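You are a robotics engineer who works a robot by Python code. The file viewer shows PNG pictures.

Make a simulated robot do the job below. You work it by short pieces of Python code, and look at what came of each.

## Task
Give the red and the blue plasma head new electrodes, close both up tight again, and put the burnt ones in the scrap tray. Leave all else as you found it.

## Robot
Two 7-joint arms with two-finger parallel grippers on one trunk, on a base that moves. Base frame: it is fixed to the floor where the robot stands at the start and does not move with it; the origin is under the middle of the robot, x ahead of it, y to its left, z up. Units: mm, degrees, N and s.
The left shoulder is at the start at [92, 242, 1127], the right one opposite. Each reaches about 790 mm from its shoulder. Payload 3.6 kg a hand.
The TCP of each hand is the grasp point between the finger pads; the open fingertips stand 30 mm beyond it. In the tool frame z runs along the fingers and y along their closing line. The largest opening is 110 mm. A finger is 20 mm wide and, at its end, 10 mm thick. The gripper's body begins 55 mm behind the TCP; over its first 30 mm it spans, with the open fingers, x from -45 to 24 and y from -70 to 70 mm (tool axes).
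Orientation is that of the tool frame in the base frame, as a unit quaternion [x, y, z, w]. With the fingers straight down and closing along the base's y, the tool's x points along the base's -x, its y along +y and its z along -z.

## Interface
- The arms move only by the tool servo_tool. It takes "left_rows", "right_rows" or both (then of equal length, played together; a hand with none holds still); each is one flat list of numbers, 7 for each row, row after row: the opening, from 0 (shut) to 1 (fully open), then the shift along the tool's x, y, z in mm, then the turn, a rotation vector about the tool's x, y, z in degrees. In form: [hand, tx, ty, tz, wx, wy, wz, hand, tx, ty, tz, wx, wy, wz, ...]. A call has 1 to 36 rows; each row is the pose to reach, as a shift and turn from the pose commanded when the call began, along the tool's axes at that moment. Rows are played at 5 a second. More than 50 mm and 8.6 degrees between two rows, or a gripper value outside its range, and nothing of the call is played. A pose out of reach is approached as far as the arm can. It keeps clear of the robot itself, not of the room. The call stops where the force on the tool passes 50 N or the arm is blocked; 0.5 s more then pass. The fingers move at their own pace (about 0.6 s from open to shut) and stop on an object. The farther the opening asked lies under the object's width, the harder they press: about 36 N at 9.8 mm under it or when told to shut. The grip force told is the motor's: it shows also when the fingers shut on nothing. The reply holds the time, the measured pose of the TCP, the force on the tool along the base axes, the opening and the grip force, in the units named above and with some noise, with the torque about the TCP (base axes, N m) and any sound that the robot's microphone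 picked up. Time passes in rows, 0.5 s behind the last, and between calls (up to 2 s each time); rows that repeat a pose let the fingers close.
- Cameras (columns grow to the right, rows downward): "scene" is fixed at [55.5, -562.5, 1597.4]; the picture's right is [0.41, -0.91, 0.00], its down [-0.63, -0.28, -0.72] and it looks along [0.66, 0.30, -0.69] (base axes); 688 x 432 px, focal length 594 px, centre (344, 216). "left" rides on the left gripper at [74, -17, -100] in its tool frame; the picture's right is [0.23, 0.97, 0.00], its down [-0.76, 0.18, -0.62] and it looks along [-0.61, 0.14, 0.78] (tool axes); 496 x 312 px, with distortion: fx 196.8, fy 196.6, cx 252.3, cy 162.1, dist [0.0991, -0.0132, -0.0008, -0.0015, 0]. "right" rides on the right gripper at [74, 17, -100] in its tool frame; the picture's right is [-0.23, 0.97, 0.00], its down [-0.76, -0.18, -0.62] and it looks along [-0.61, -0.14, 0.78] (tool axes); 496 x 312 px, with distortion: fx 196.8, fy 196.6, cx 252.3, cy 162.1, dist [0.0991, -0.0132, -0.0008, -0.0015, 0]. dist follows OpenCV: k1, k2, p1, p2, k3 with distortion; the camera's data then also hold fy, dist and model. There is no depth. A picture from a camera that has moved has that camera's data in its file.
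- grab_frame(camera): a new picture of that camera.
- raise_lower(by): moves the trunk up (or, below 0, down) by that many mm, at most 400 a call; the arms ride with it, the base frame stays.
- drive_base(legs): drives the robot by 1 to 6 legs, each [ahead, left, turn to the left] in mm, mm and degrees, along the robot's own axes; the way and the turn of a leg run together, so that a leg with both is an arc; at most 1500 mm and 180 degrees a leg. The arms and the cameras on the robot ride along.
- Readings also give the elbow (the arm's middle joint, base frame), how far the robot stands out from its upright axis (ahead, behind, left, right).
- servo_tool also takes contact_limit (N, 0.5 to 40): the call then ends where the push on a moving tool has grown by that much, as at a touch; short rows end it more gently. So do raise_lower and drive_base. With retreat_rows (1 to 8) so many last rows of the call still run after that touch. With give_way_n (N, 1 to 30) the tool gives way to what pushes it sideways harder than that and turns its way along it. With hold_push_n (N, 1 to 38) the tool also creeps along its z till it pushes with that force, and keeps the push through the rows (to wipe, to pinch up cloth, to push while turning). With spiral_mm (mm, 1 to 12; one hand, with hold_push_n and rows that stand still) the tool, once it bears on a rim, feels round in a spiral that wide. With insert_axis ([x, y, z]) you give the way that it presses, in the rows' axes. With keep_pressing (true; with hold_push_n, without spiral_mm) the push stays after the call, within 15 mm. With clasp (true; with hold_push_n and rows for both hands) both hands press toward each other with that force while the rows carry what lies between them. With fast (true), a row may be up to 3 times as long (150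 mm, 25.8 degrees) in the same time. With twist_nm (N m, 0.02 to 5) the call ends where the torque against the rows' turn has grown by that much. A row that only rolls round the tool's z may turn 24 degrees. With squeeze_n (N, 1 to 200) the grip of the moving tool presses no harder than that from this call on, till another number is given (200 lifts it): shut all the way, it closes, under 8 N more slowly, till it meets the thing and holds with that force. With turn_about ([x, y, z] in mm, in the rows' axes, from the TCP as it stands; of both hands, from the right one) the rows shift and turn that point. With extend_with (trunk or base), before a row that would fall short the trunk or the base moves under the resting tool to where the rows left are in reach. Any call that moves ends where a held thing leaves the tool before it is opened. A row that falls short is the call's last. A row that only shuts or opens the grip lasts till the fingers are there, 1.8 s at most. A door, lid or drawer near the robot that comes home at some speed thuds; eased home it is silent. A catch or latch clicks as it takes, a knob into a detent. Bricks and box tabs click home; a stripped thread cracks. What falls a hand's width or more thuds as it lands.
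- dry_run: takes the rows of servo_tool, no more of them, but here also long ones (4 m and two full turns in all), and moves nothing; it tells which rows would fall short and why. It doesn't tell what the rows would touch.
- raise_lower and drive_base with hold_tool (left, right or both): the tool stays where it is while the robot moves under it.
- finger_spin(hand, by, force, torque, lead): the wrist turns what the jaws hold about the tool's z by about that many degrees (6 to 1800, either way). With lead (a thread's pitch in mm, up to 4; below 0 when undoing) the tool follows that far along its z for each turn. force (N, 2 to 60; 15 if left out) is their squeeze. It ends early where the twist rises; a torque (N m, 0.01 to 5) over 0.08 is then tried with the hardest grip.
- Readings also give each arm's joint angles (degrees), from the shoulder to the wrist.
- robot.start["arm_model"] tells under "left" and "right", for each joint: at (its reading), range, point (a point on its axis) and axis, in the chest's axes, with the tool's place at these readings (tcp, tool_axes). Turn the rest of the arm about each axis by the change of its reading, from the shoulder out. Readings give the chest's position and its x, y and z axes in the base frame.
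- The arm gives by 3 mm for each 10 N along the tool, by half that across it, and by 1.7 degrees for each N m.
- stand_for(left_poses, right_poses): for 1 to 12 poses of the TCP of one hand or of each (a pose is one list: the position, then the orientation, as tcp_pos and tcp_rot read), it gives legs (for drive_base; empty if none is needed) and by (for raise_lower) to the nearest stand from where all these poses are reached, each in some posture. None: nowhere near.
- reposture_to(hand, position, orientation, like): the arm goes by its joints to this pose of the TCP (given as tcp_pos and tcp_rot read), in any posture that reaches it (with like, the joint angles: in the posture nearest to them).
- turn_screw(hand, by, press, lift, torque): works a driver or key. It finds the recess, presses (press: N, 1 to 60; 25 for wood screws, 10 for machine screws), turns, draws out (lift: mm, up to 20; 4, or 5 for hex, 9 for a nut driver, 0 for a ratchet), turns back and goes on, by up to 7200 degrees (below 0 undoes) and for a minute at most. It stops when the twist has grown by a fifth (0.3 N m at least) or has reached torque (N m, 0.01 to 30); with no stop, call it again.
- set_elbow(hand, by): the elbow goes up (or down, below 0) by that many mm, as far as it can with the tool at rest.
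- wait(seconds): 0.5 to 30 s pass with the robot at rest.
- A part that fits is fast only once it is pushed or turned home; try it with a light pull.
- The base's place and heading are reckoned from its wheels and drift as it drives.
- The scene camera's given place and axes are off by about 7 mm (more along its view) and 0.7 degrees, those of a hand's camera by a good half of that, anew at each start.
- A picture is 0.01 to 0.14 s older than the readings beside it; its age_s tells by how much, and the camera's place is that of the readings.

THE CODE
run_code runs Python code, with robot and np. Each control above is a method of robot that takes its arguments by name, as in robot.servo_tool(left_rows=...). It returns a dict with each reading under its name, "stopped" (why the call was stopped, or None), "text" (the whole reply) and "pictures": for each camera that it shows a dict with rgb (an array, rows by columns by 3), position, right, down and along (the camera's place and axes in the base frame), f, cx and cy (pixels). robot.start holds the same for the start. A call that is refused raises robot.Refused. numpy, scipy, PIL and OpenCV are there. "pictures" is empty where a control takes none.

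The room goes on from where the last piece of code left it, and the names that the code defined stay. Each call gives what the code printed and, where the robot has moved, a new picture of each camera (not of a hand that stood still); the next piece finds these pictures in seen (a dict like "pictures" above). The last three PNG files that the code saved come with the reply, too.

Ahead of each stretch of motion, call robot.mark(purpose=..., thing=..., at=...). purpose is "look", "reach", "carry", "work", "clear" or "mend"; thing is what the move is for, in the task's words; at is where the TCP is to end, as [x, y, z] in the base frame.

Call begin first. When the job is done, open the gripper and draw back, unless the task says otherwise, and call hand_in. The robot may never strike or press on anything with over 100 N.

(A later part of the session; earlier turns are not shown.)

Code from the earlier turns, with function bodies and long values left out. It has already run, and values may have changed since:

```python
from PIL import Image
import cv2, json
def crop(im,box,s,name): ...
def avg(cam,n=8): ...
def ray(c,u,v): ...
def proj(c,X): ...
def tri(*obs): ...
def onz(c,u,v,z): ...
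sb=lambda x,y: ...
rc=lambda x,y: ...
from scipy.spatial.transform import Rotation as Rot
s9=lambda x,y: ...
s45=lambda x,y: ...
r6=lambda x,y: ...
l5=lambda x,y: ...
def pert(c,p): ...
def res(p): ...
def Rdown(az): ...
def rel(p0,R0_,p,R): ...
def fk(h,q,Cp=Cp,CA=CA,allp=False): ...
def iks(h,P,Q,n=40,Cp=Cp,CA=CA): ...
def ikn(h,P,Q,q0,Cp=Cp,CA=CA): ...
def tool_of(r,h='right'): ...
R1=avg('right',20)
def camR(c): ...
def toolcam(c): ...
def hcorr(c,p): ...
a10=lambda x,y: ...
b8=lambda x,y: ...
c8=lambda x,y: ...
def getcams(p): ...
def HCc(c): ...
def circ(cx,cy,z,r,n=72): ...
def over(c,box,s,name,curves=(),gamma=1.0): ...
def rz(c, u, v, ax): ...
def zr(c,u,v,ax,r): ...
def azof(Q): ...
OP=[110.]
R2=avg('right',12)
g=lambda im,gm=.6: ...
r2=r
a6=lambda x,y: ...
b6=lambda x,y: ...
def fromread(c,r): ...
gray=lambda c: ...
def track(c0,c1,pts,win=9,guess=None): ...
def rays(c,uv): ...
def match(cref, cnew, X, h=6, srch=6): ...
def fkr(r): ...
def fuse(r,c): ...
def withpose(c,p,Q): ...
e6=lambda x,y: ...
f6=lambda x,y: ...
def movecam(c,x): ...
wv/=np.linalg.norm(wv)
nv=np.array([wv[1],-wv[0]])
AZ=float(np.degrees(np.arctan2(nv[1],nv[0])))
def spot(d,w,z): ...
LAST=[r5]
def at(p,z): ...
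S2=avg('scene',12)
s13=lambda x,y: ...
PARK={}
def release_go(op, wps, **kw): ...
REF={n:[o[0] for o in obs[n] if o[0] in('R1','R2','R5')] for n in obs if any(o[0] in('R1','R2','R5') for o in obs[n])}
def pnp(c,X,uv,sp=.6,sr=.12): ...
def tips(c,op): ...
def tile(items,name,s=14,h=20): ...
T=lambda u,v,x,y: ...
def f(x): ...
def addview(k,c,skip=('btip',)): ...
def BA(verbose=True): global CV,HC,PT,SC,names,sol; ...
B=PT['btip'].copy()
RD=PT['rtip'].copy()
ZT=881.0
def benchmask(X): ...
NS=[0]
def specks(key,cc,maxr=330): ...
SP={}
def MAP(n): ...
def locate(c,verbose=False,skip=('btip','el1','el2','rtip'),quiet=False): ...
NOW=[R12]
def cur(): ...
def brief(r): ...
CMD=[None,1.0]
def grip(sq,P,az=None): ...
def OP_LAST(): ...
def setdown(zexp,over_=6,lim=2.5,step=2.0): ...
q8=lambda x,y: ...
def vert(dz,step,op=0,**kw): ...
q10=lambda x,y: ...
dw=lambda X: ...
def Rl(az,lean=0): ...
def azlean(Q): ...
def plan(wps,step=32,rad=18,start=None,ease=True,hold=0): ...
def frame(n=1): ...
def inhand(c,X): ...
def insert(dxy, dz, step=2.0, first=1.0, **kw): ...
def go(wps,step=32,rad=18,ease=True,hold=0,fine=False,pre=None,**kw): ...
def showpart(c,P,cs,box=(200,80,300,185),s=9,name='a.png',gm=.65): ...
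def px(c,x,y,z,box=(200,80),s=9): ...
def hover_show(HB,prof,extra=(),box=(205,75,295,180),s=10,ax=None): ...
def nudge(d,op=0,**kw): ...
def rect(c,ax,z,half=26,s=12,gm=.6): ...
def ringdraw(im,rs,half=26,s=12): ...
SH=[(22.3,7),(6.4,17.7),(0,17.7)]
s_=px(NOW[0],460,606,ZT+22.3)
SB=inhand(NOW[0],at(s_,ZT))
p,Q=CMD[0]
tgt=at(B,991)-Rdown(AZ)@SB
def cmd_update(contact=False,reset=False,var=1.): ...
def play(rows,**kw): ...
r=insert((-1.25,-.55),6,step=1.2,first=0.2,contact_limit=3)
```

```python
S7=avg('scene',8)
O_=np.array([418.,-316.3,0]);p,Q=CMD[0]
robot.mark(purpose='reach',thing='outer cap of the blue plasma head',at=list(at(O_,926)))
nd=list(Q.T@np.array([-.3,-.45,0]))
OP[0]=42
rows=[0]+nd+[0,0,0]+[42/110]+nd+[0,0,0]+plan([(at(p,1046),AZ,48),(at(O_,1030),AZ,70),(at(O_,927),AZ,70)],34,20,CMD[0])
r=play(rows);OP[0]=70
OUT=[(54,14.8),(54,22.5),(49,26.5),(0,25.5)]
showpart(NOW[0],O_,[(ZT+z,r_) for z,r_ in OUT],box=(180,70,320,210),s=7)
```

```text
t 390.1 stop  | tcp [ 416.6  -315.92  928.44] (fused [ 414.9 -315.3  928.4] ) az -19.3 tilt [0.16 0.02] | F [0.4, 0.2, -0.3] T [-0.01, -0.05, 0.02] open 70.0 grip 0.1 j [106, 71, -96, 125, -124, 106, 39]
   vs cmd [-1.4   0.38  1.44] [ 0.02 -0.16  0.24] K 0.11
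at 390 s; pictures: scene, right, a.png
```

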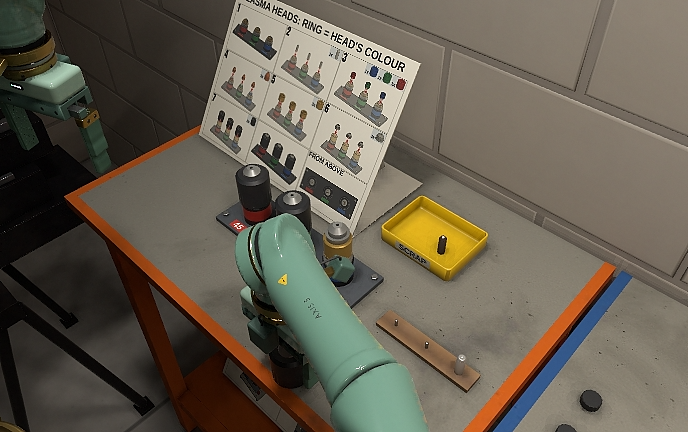

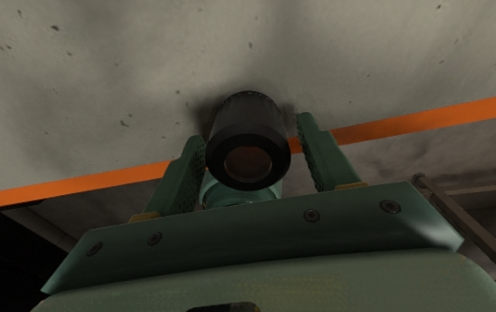

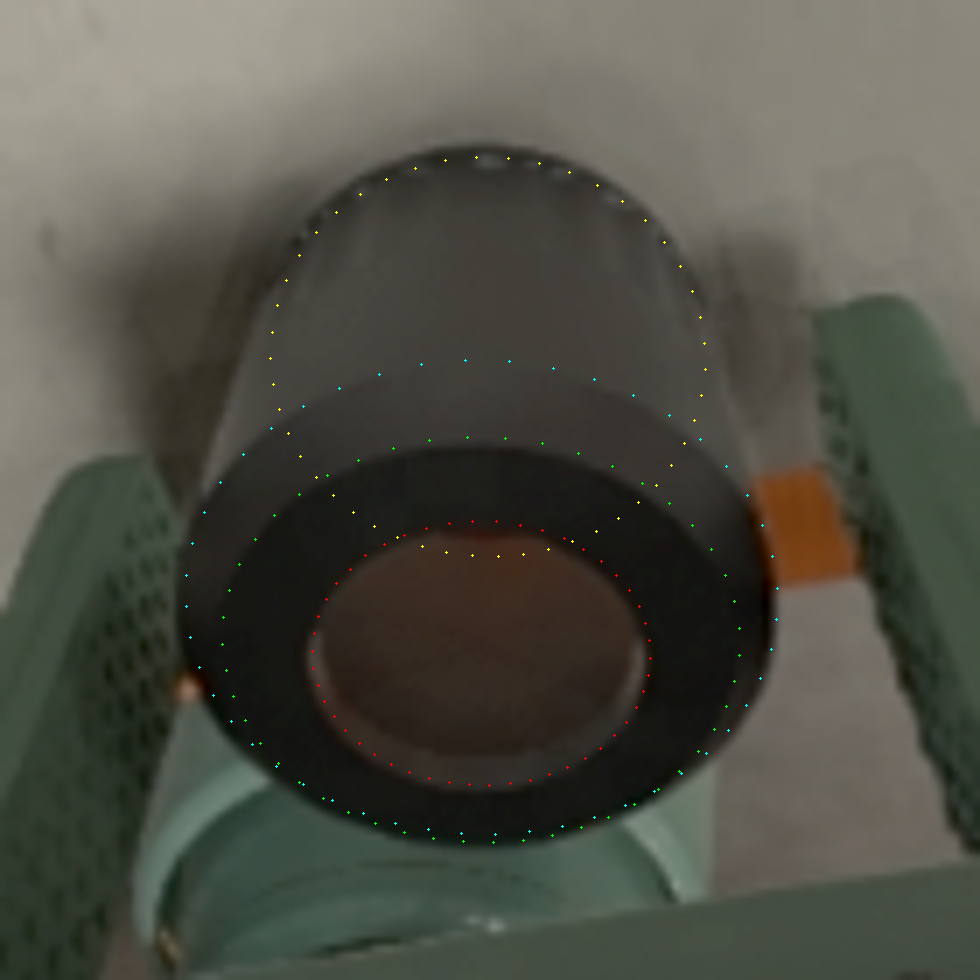

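```python
o_=O_+np.r_[wv*.4,0]
def close_at(P,sq,az=None,mix=.35):
    # small correction while the fingers start to shut; the last row lasts till they are there
    pc,Qc=CMD[0];pm,Qm=cur();p=pc+mix*(pm-pc)
    l=rel(p,Qc,P,Rdown(azof(Qc) if az is None else az));OP[0]=0
    return play([max(0,OP_LAST()-4/110)]+l+[0]+l,squeeze_n=sq)
robot.mark(purpose='carry',thing='outer cap of the blue plasma head',at=list(at(B,985)))
r=close_at(at(o_,927),20,AZ)
assert 51<r['right_opening']<55.5 and r['right_grasp_force']>10
OB=inhand(NOW[0],at(o_,ZT));OB[1]=0.2;print(OB)
OUT=[(55,14.8),(55,22.5),(49.5,26.5),(0,26.3)]
p,Q=CMD[0];tgt=at(B,992)-Rdown(AZ)@OB
r=go([(at(p,1064),AZ,0),(at(tgt,1068),AZ,0),(tgt,AZ,0)],rad=16,step=30)
off=hover_show(OB,OUT,[(998.9,7)],box=(180,60,320,200),s=7)
print('by cmd',(CMD[0][0]+CMD[0][1]@OB-B)[:2])
```

```text
t 391.2 stop  | tcp [ 418.06 -315.85  928.01] (fused [ 415.7 -315.3  927.6] ) az -19.2 tilt [0.02 0.1 ] | F [0.3, 0.9, 1.3] T [-0.02, 0.0, 0.02] open 54.0 grip 17.6 j [105, 71, -96, 124, -124, 106, 39]
   vs cmd [-0.51  0.19  1.47] [ 0.1  -0.02  0.29] K 0.39
[ 0.1   0.2  47.01]
t 394.5 stop  | tcp [ 593.17 -305.45 1039.22] (fused [ 592.1 -305.  1040.1] ) az -19.2 tilt [-0.02  0.04] | F [1.1, 0.1, -1.0] T [-0.02, 0.0, -0.01] open 54.0 grip 17.5 j [116, 42, -96, 74, -122, 120, 10]
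   vs cmd [1.21 1.25 0.21] [0.04 0.02 0.29] K 0.09
   located 27 of 27 tcp [ 593.15 -305.46 1039.23] az -19.2 tilt [-0.02  0.04] shift [ 1.07 -0.44 -0.86] rms 0.13
foot [ 593.17 -305.65  992.22] off [1.18 1.27]
by cmd [0.11 0.11]
at 394 s; pictures: scene, right, a.png
```

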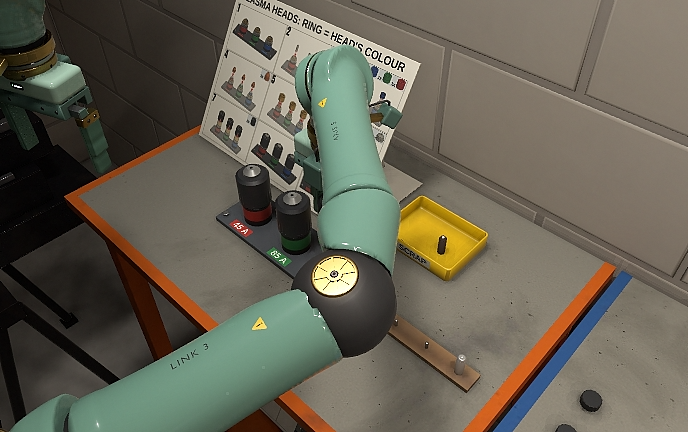

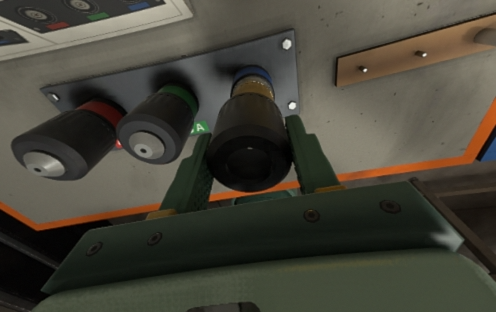

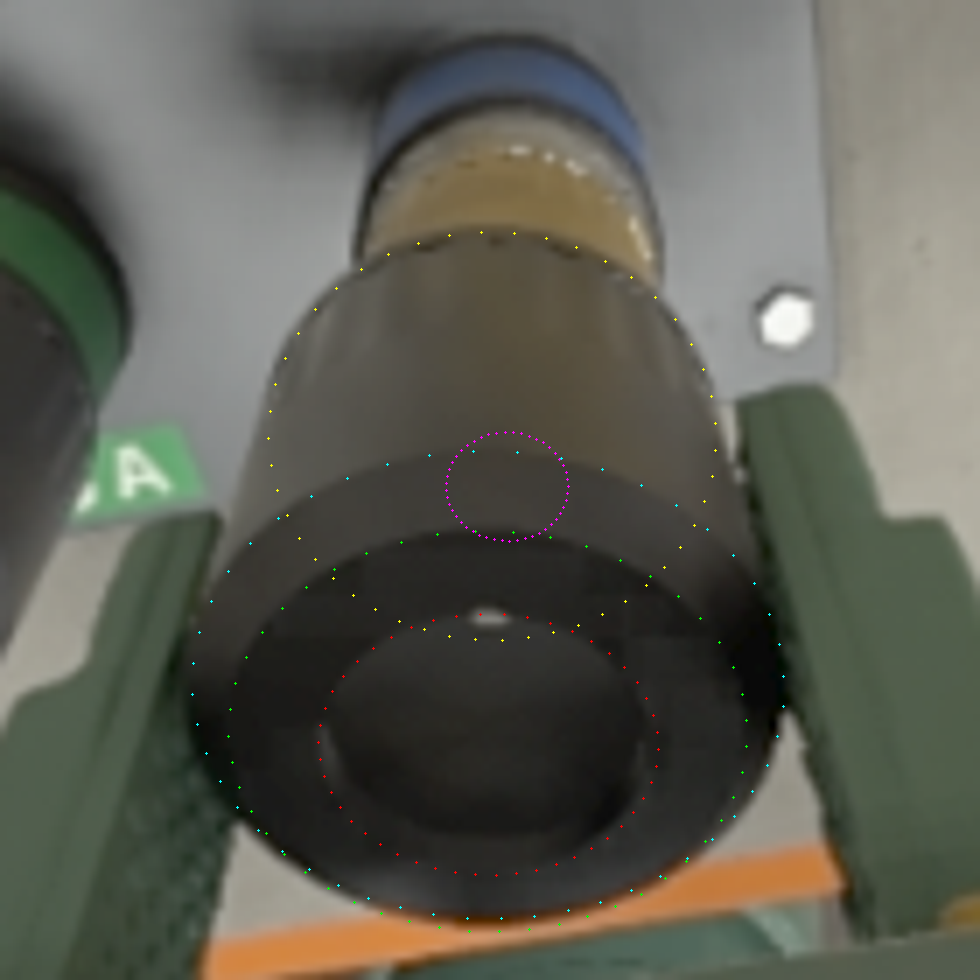

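```python
robot.mark(purpose='work',thing='outer cap of the blue plasma head',at=list(at(B,986)))
r=insert((-.45,-.55),59,step=4,first=2,contact_limit=4)
off=hover_show(OB,OUT,[(998.9,7)],box=(180,60,320,200),s=7)
```

```text
t 398.2 stop stopped in row 16 (right hand): the force on the tool change | tcp [ 591.47 -306.72  985.3 ] (fused [ 590.9 -306.9  985.9] ) az -19.2 tilt [-0.    0.02] | F [-2.4, 0.5, -1.2] T [-0.01, 0.0, 0.01] open 54.0 grip 18.1 j [110, 44, -94, 77, -122, 113, 15]
   vs cmd [0.22 0.34 0.  ] [0.02 0.   0.24] K 0.13
   located 24 of 24 tcp [ 591.47 -306.72  985.3 ] az -19.3 tilt [-0.01  0.02] shift [ 0.55  0.19 -0.64] rms 0.09
foot [ 591.5  -306.93  938.29] off [-0.49 -0.  ]
at 398 s; pictures: scene, right, a.png
```

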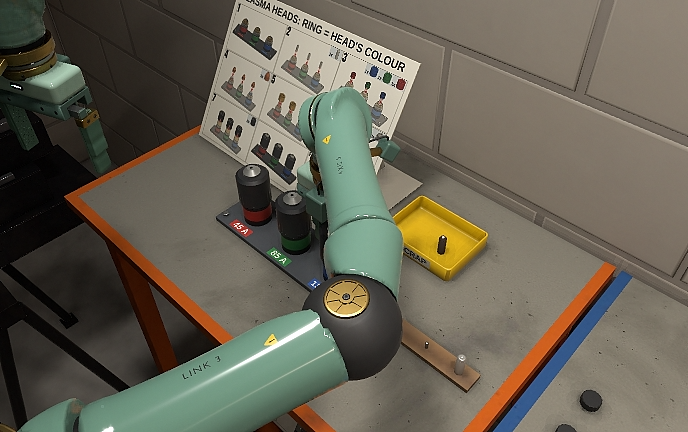

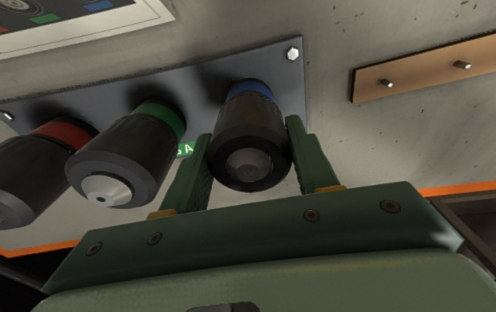

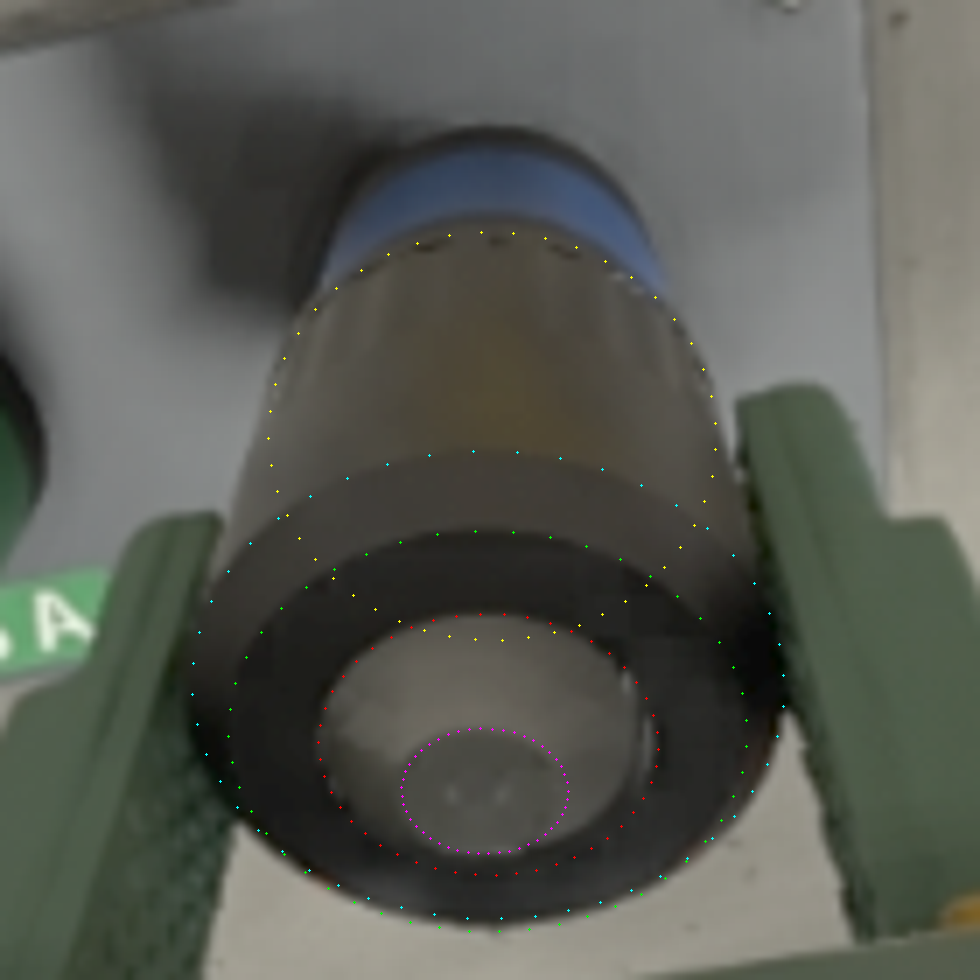

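```python
def spin(by,force,torque,lead,maxcalls=3):
    tot=0
    for i in range(maxcalls):
        r=robot.finger_spin(hand='right',by=by,force=force,torque=torque,lead=lead);brief(r);cmd_update(reset=True);OP[0]=r['right_opening']
        tot+=r['fingers rolled']
        if r['stopped'] or abs(tot)>1500: break
        by=float(np.sign(by)*720)
    print('total',tot);return r
robot.mark(purpose='work',thing='outer cap of the blue plasma head',at=list(at(B,980)))
r=spin(1620,15,.5,1.5,2)
R40=locate(frame(20))
A_=ringdraw(rect(locate(withpose(R2,*fuse(r2,R2))),B,988.2,30,10),[22.5,14.8],30,10);B_=ringdraw(rect(R40,B,988.2,30,10),[22.5,14.8],30,10)
Image.fromarray(np.hstack([A_,B_])).save('a.png')
```

```text
t 470.6 stop the twist at the wrist rose to the torque asked for | tcp [ 591.35 -306.45  982.29] (fused [ 590.6 -306.1  982.6] ) az -24.3 tilt [-0.35  0.17] | F [-0.17, 0.08, -0.13] T [0.01, 0.0, -0.02] open 68.2 grip 0.1 j [111, 44, -97, 77, -119, 111, 21]
   >> ['fingers rolled: 1079.0', 'strokes: 9', 'stopped: the twist at the wrist rose to the torque asked for']
total 1079.0
   located 16 of 17 tcp [ 591.34 -306.44  982.28] az -24.3 tilt [-0.35  0.17] shift [ 0.71 -0.37 -0.3 ] rms 0.11
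   located 25 of 25 tcp [ 592.02 -305.83  975.69] az -19.0 tilt [-0.17 -0.24] shift [ 0.36 -0.15 -0.43] rms 0.08
at 471 s; pictures: scene, right, a.png
```

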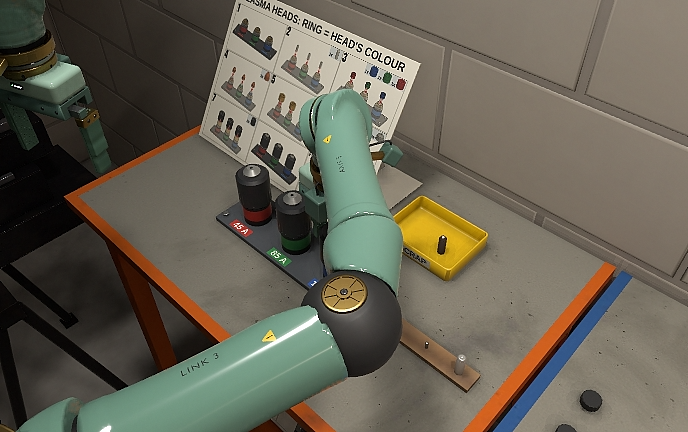

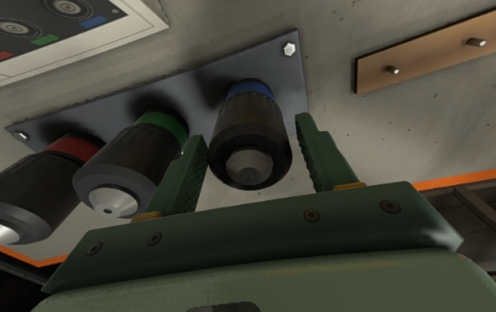

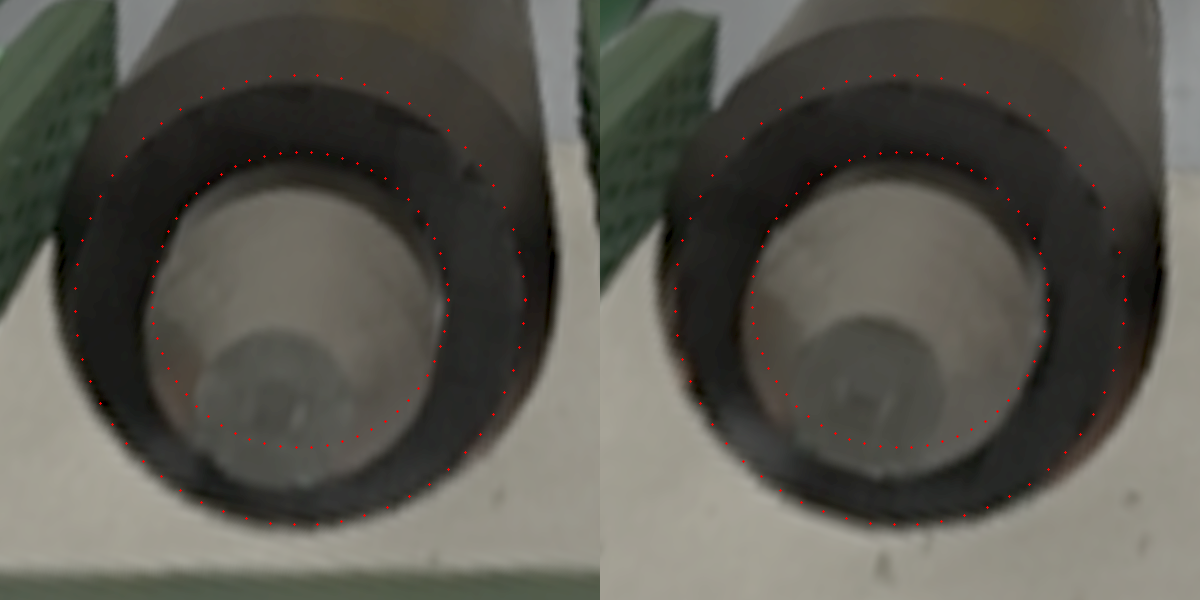

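```python
p,Q=CMD[0];AZ2=-25
wps=[(at(p,1052),AZ2,68),(at(RD,1052),AZ2,68),(at(RD,978),AZ2,68)]
print(robot.dry_run(right_rows=plan(wps,32,16,CMD[0]))['text'])
robot.mark(purpose='reach',thing='outer cap of the red plasma head',at=list(at(RD,978)))
r=go(wps,step=32,rad=16)
R41=locate(frame(20),True)
showpart(R41,RD,[(933.7+z,r_) for z,r_ in OUT]+[(998.9,7),(891,24)],box=(180,70,320,210),s=7)
```

```text
every row is in reach
not located 1
t 473.6 stop  | tcp [ 654.37 -131.89  978.78] (fused [ 654.4 -131.9  978.8] ) az -25.3 tilt [ 0.03 -0.11] | F [0.3, 0.1, -0.2] T [0.0, 0.04, 0.0] open 68.2 grip 0.1 j [108, 11, -96, 46, -118, 111, 24]
   vs cmd [-0.7  -3.72  0.78] [-0.11 -0.03 -0.34] K 0.18
not located 1
at 474 s; pictures: scene, right, a.png
```

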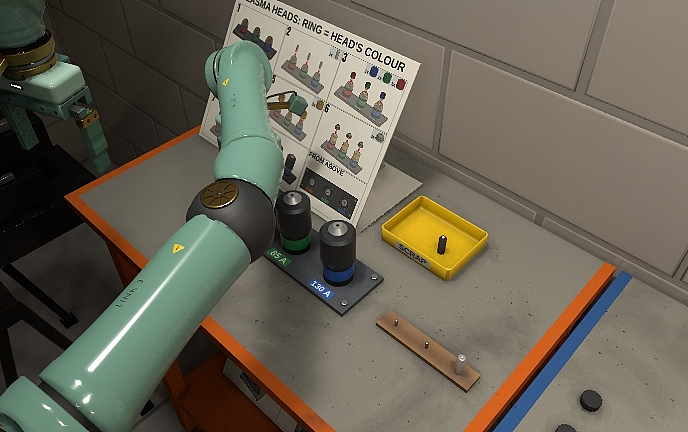

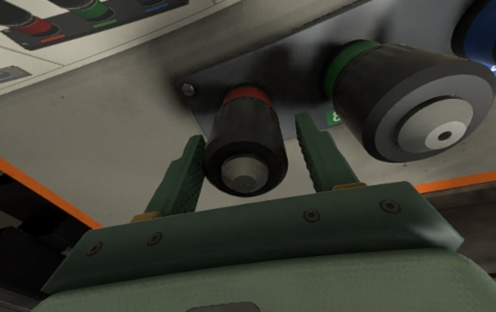

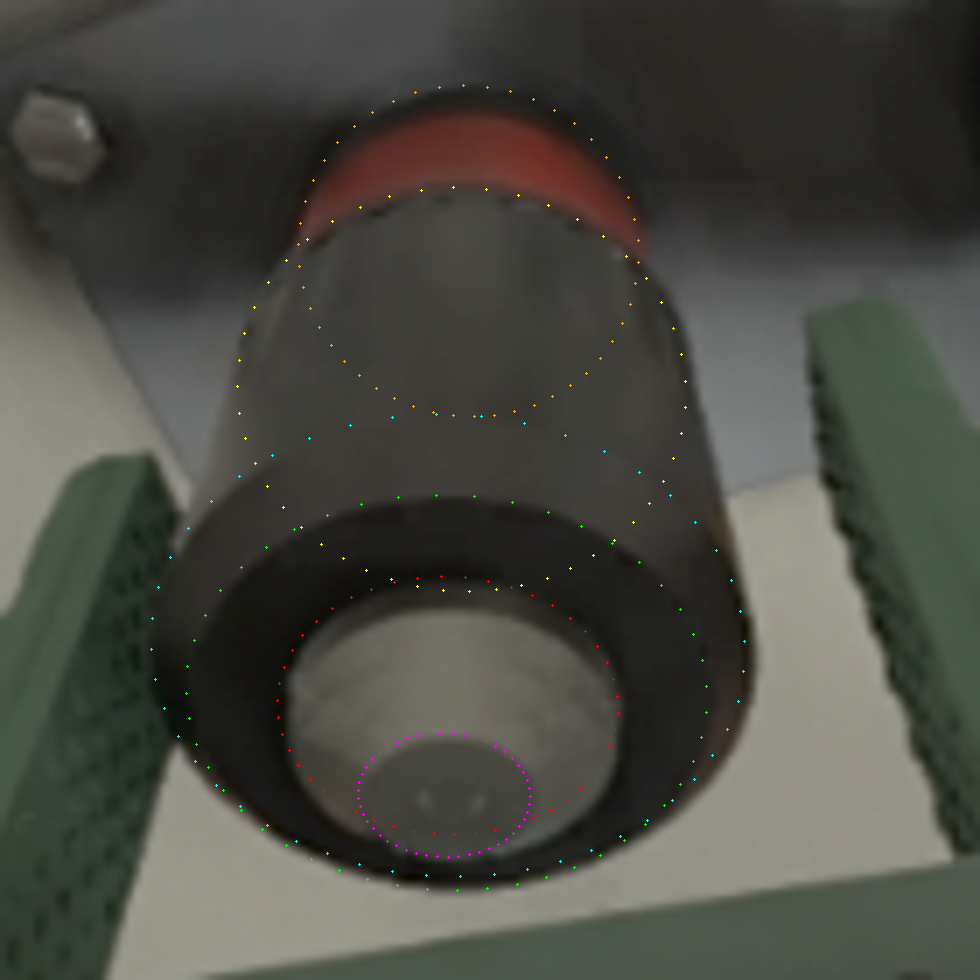

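```python
R41=frame(24);c=HCc(R41)
for n in('boltFL','gtip','rtip','btip','boltNL'):print(n,proj(c,PT[n])[0])
crop(g(R41['rgb'],.7),(0,0,250,170),5.5,'a.png')
crop(g(R41['rgb'],.7),(280,0,496,200),5.5,'b.png')
crop(g(R1['rgb'],.7),(0,0,250,100),5.5,'c.png')
```

```text
boltFL [187.93  89.08]
gtip [441.57 134.68]
rtip [243.03 183.33]
btip [768.11  53.37]
boltNL [220.66 148.67]
at 474 s; pictures: a.png, b.png, c.png
```

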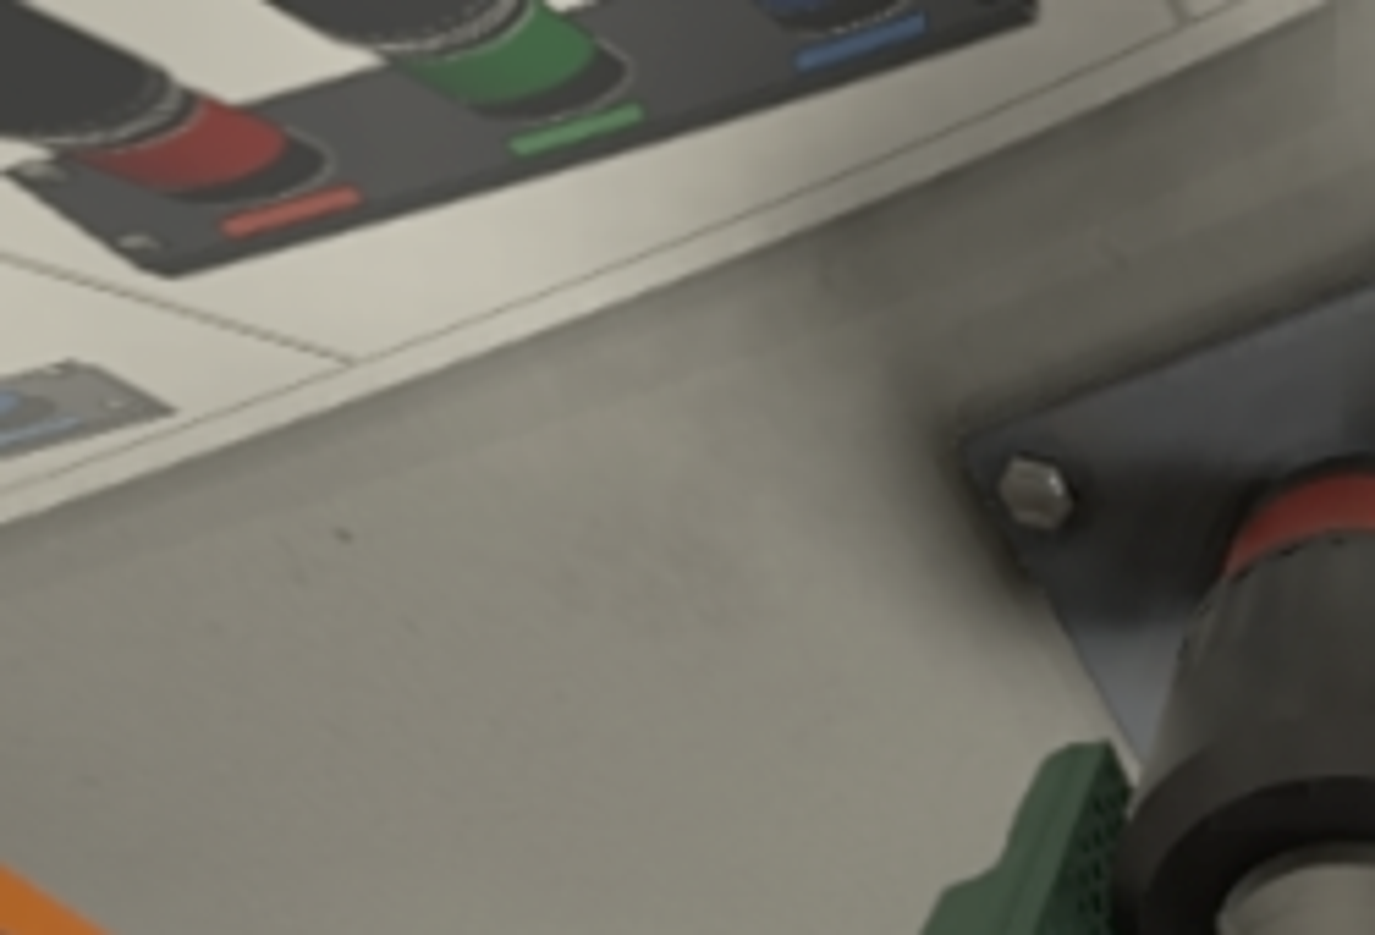

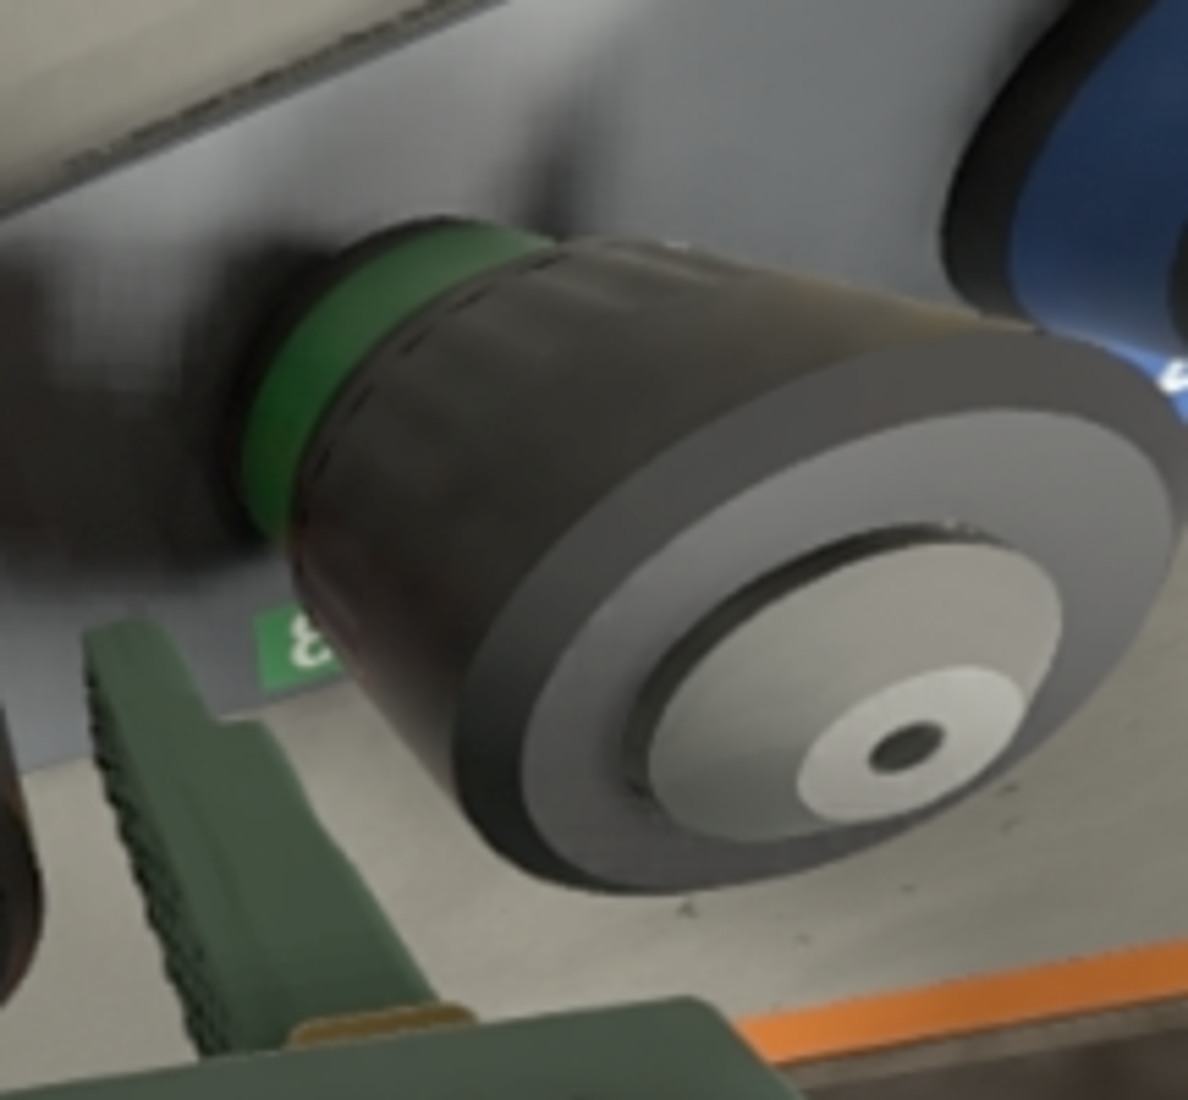

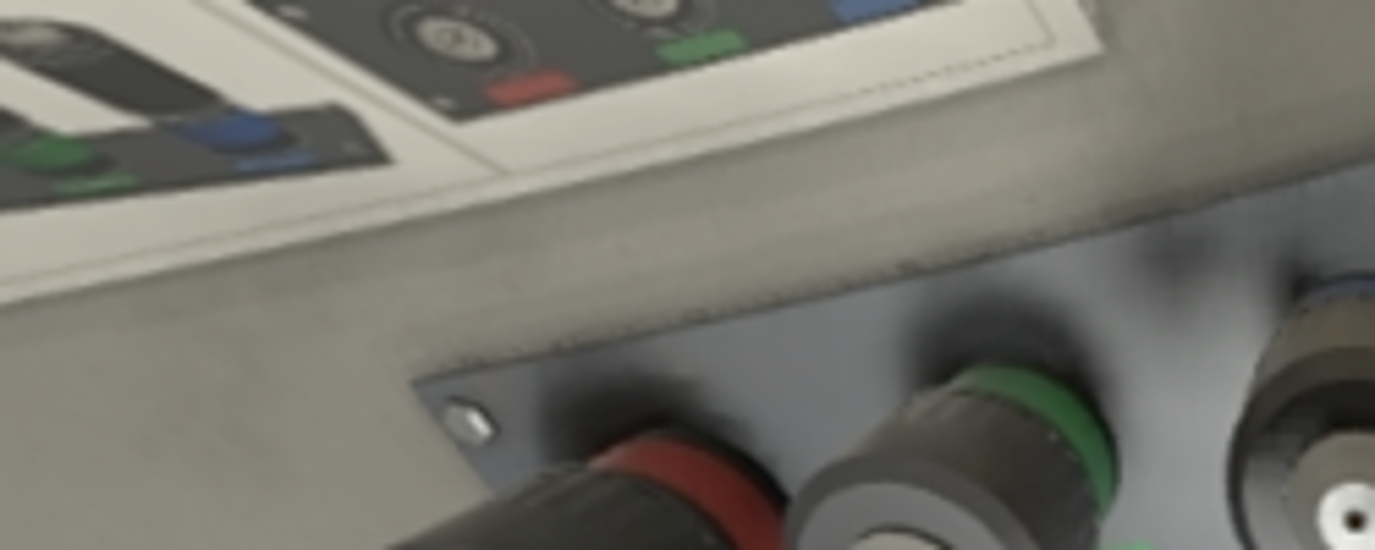

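```python
t55=lambda x,y,u0=0:(u0+x/5.5-.5,y/5.5-.5)
x,e=pnp(R41,np.array([PT['boltFL'],PT['gtip'],PT['rtip']]),np.array([t55(1032,492),t55(907,748,280),(180+452/7-.5,70+799/7-.5)]),1.2,.1);print(x,e)
R41c=movecam(R41,x);c=HCc(R41c);print(toolcam(R41c)[0])
PP=[]
for a,b in[((1187,20),(507,173)),((1037,15),(392,161)),((860,42),(277,161)),((577,130),(93,185))]:
    X,er=tri((c,*t55(*a)),(CV['R1'],*t55(*b)));print(dw(X),er);PP.append(X)
X,er=tri((CV['R1'],*t55(1103,50)),(pert(S2,SC),*s13(612,364)));print(dw(X),er);PP.append(X)
D=np.array([dw(X) for X in PP]);k=np.polyfit(D[:,2]-881,D[:,0],1);print(k)
```

```text
[ 0.14  0.57 -0.76 -0.02  0.07  0.12] 0.44130481809544386
[ 654.51 -131.33  978.02]
[ 78.79 184.94 893.1 ] [0.1, 0.1]
[ 84.35 200.7  903.2 ] [0.2, 0.2]
[ 87.95 221.07 907.3 ] [0.1, 0.1]
[ 89.79 254.51 914.9 ] [0.2, 0.2]
[ 75.68  42.74 885.8 ] [0.7, 0.7]
[ 0.51 73.09]
at 474 s; pictures: none, as the robot has not moved
```

```python
PN=np.r_[nv,-k[0]];PN/=np.linalg.norm(PN);P0=spot(k[1],0,881)
NRM={}
def match(cref,cnew,X,h=6,srch=6,nrm=None):
    u=proj(cnew,X)[0];ui=np.round(u).astype(int)
    if not(h+srch<=ui[0]<496-h-srch-1 and h+srch<=ui[1]<312-h-srch-1): return None
    nrm=np.array([0,0,1.]) if nrm is None else nrm
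    gx,gy=np.meshgrid(np.arange(-h,h+1)+ui[0],np.arange(-h,h+1)+ui[1])
    D=rays(cnew,np.c_[gx.ravel(),gy.ravel()]);W=cnew['position']+D*(((X-cnew['position'])@nrm)/(D@nrm))[:,None]
    m=proj(cref,W).astype(np.float32).reshape(2*h+1,2*h+1,2)
    if m.min()<0 or m[...,0].max()>495 or m[...,1].max()>311: return None
    T=cv2.remap(gray(cref).astype(np.float32),m[...,0],m[...,1],cv2.INTER_CUBIC)
    I=gray(cnew).astype(np.float32)[ui[1]-h-srch:ui[1]+h+srch+1,ui[0]-h-srch:ui[0]+h+srch+1]
    kk=4;cc=cv2.matchTemplate(cv2.resize(I,None,fx=kk,fy=kk,interpolation=cv2.INTER_CUBIC),cv2.resize(T,None,fx=kk,fy=kk,interpolation=cv2.INTER_CUBIC),cv2.TM_CCOEFF_NORMED)
    j,i=np.unravel_index(cc.argmax(),cc.shape)
    if not(0<i<cc.shape[1]-1 and 0<j<cc.shape[0]-1): return None
    sub=lambda a,b,c:(a-c)/(2*(a-2*b+c))
    return u+np.array([i+sub(*cc[j,i-1:i+2]),j+sub(*cc[j-1:j+2,i])])/kk-srch,float(cc.max())
def locate(c,verbose=False,skip=('btip','el1','el2','rtip'),quiet=False):
    X=[];U=[];used=[];c0=HCc(c)
    for n in REF:
        x=MAP(n)
        if n in skip or (x-c0['position'])@c0['along']<30:continue
        best=None
        for k_ in REF[n]:
            m=match(CV[k_],c0,x,h=8 if n=='gtip' else 5,srch=5,nrm=NRM.get(n))
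            if m and (best is None or m[1]>best[1]): best=m
        if best and best[1]>.8: X.append(x);U.append(best[0]);used.append(n)
    if len(X)<3:
        print('not located',len(X));return c
    X=np.array(X);U=np.array(U);x,e=pnp(c,X,U,.9,.13)
    for th in(1.5,.6):
        ok=np.linalg.norm(proj(HCc(movecam(c,x)),X)-U,axis=1)<th
        if ok.sum()>=3: x,e=pnp(c,X[ok],U[ok],.9,.13)
    cc=movecam(c,x);p,Q=toolcam(cc)
    if not quiet or ok.sum()<6: print('   located',ok.sum(),'of',len(X),'tcp',p,'az %.1f'%azof(Q),'tilt',np.degrees(Q[:2,2]),'shift',x[:3],'rms %.2f'%e)
    if verbose: print([(n,(proj(HCc(cc),x_)[0]-u).round(1).tolist()) for n,x_,u in zip(used,X,U)])
    return cc
def placard(key,cc):
    c=HCc(cc);CV[key]=c;n=0
    for u,v in cv2.goodFeaturesToTrack(gray(c),400,.004,7,blockSize=5).reshape(-1,2):
        if not(7<u<488 and 7<v<150):continue
        o,d=ray(c,u,v);t=((P0-o)@PN)/(d@PN);X=o+t*d;q=dw(X)
        if t<0 or q[2]<891 or not 50<q[1]<440 or q[2]>1000:continue
        if any(np.linalg.norm(MAP(k_)-X)<3 for k_ in NRM):continue
        NS[0]+=1;k_='p%d'%NS[0];SP[k_]=X;REF[k_]=[key];NRM[k_]=PN;n+=1
    print('new placard points',n)
placard('m41',R41c);specks('m41',R41c,380)
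REF['boltFL'].append('m41');REF['gtip'].append('m41')
for nm,uv in dict(gl_far_l=t55(255,616,280),gl_near_l=t55(264,689,280)).items(): SP[nm]=onz(HCc(R41c),*uv,891);REF[nm]=['m41']
NOW[0]=locate(R41,True)
showpart(NOW[0],RD,[(933.7+z,r_) for z,r_ in OUT]+[(998.9,7),(891,24)],box=(180,70,320,210),s=7)
```

```text
new placard points 23
new specks 2 all 93
   located 27 of 28 tcp [ 654.5  -131.34  978.04] az -25.2 tilt [-0.03 -0.13] shift [ 0.13  0.55 -0.73] rms 0.05
[('gtip', [0.0, -0.0]), ('boltFL', [-0.0, -0.0]), ('p43', [-0.0, 0.0]), ('p45', [0.0, 0.0]), ('p46', [-0.1, -0.0]), ('p47', [0.1, 0.0]), ('p48', [-0.0, 0.0]), ('p49', [0.1, -0.0]), ('p50', [0.1, 0.0]), ('p51', [-0.0, 0.0]), ('p52', [0.1, -0.0]), ('p53', [-0.0, 0.0]), ('p54', [0.1, 0.0]), ('p55', [0.0, 0.0]), ('p56', [-0.1, -0.0]), ('p57', [-0.0, -0.0]), ('p58', [0.2, 0.0]), ('p59', [-0.1, 0.0]), ('p60', [0.0, 0.0]), ('p61', [-0.1, -0.0]), ('p62', [-0.1, -0.1]), ('p63', [-0.1, -0.0]), ('p64', [3.7, 1.1]), ('p65', [0.0, -0.0]), ('s66', [-0.0, 0.0]), ('s67', [-0.0, 0.0]), ('gl_far_l', [0.0, -0.0]), ('gl_near_l', [0.0, 0.0])]
at 474 s; pictures: a.png
```

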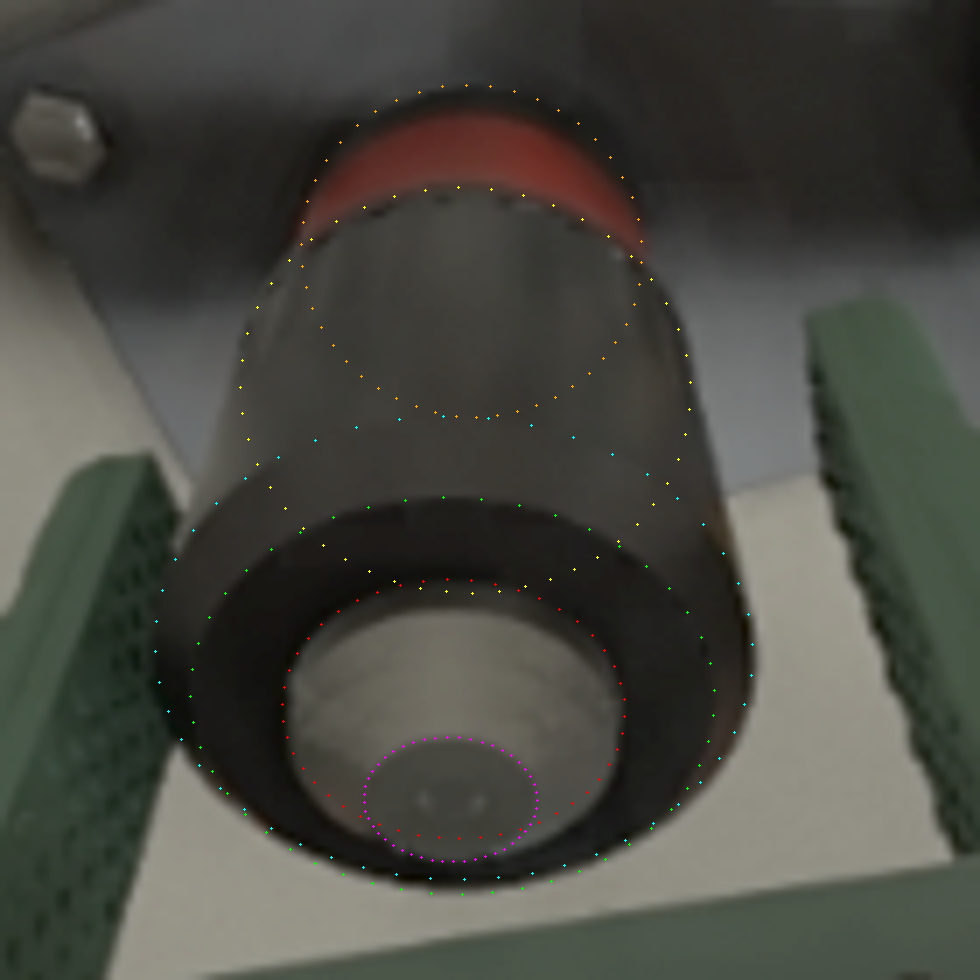

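```python
del REF['p64']
robot.mark(purpose='work',thing='outer cap of the red plasma head',at=list(at(RD,978)))
p,Q=cur();CMD[0]=(p+.3*(CMD[0][0]-p),CMD[0][1]);CMD[1]=3
pc,Qc=CMD[0];l=rel(pc,Qc,at(RD,978),Rdown(AZ2))
r=play([62/110]+l)
r=close_at(at(RD,978),200,AZ2,mix=.5)
```

```text
t 474.8 stop  | tcp [ 655.13 -128.17  978.88] (fused [ 654.3 -128.4  979.5] ) az -25.2 tilt [-0.12 -0.12] | F [-0.6, -0.8, -0.2] T [0.0, 0.0, 0.02] open 62.2 grip 0.5 j [108, 10, -96, 45, -118, 111, 24]
   vs cmd [ 0.05 -0.    0.88] [-0.12  0.12 -0.24] K 0.76
t 475.7 stop  | tcp [ 655.58 -128.45  978.63] (fused [ 655.3 -127.9  979.2] ) az -25.2 tilt [-0.15 -0.09] | F [-2.2, -2.9, 1.5] T [0.0, 0.0, 0.05] open 53.4 grip 36.0 j [108, 10, -96, 45, -118, 111, 24]
   vs cmd [0.84 0.16 0.  ] [-0.09  0.15 -0.19] K 0.11
at 476 s; pictures: scene, right
```

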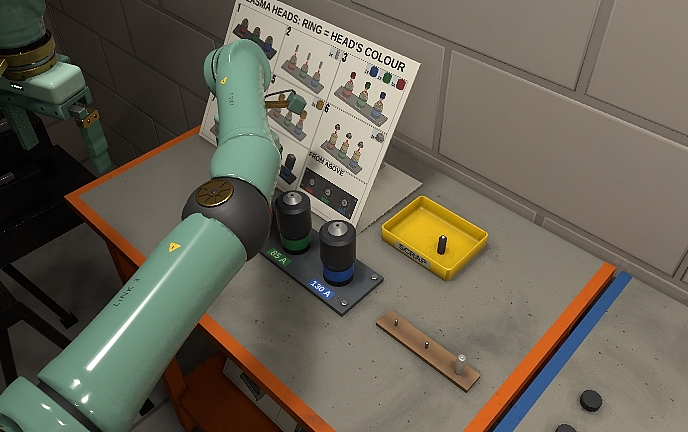

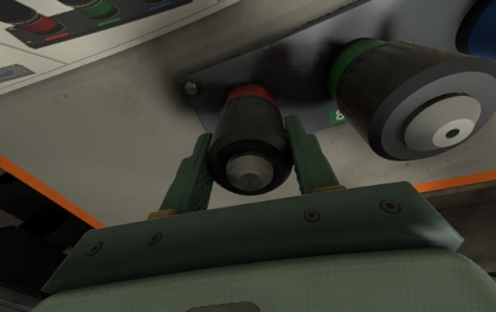

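```python
r=spin(-1620,20,1.0,-1.5,2)
showpart(NOW[0],RD,[(942+z,r_) for z,r_ in OUT]+[(998.9,7),(891,24)],box=(180,70,320,210),s=7)
```

```text
t 543.6 stop it has come off its thread and is still held | tcp [ 655.12 -127.77  988.98] (fused [ 654.5 -127.2  989.2] ) az 155.2 tilt [-0.58  0.29] | F [0.7, -0.4, -0.7] T [-0.01, -0.01, 0.0] open 53.2 grip 17.6 j [116, 8, -114, 44, -96, 103, -155]
   >> ['fingers rolled: -1080.0', 'strokes: 7', 'stopped: it has come off its thread and is still held']
total -1080.0
at 544 s; pictures: scene, right, a.png
```

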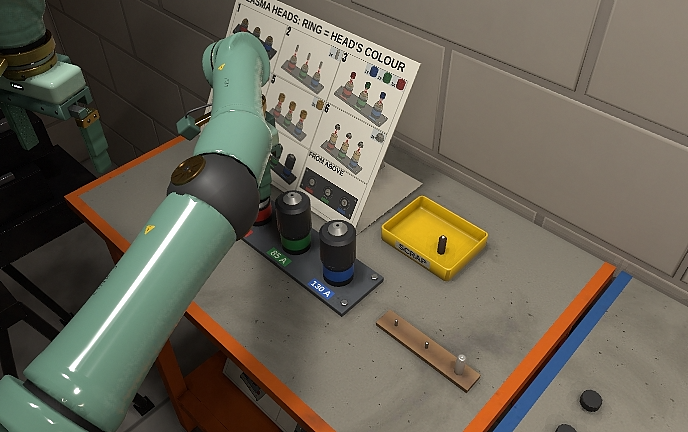

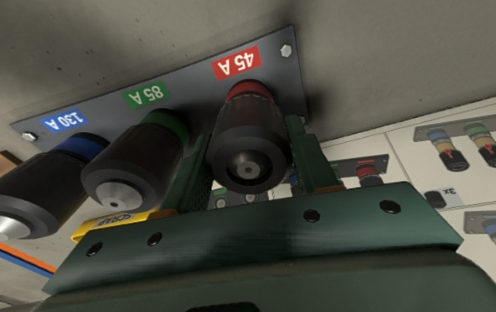

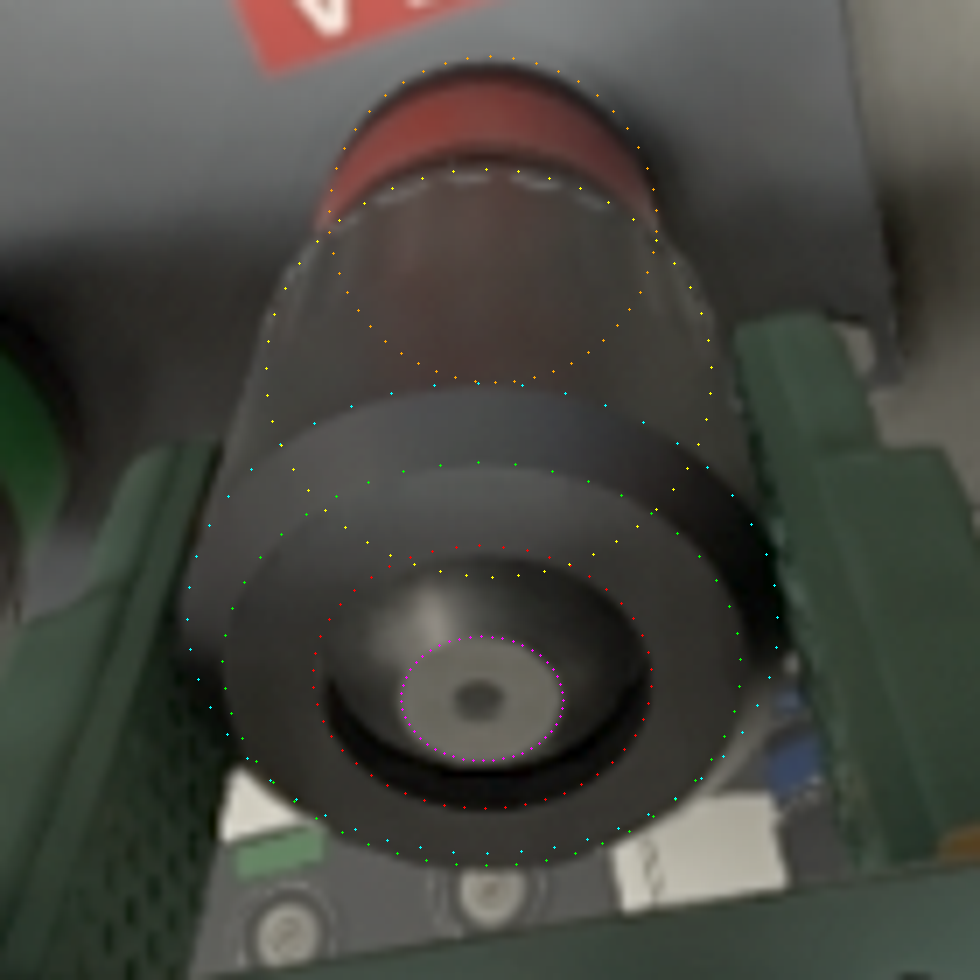

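```python
PK={'outer':spot(-122,-85,0),'inner':spot(-122,0,0),'nozzle':spot(-115,68,0),'shield':spot(-105,134,0)}
OP[0]=0;p,Q=CMD[0]
wps=[(at(p,1070),154,0),(at(PK['outer'],1066),80,0),(at(PK['outer'],933),66,0)]
print(robot.dry_run(right_rows=plan(wps,36,12,CMD[0]))['text'])
robot.mark(purpose='carry',thing='outer cap of the red plasma head',at=list(at(PK['outer'],928)))
r=go(wps,step=36,rad=12,squeeze_n=18)
S8=avg('scene',12);Sc=pert(S8,SC)
over(Sc,(220,150,290,235),12,'b.png',[circ(RD[0],RD[1],z,r_,36) for z,r_ in [(998.9,7),(983,17.7),(976.3,19.5)]],.8)
r=setdown(927.7,6);PARK['outer']=cur()
```

```text
every row is in reach
t 547.9 stop  | tcp [ 450.17 -347.33  932.59] (fused [ 449.4 -345.9  932.6] ) az 66.1 tilt [0.1 0.3] | F [-0.1, 0.1, -0.8] T [0.02, -0.02, 0.0] open 53.2 grip 17.5 j [127, 68, -122, 115, -113, 94, -51]
   vs cmd [ 1.55 -1.01 -0.41] [ 0.3  -0.1   0.15] K 0.18
t 549.3 stop stopped in row 5 (right hand): the force on the tool changed | tcp [ 450.16 -346.4   926.62] (fused [ 449.4 -344.6  927. ] ) az 66.2 tilt [0.14 0.32] | F [0.0, 0.9, -1.2] T [-0.01, 0.01, -0.04] open 53.2 grip 17.4 j [126, 68, -122, 115, -113, 93, -50]
   vs cmd [ 1.27 -0.04  0.  ] [ 0.28 -0.12  0.2 ] K 0.42
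at 549 s; pictures: scene, right, b.png
```

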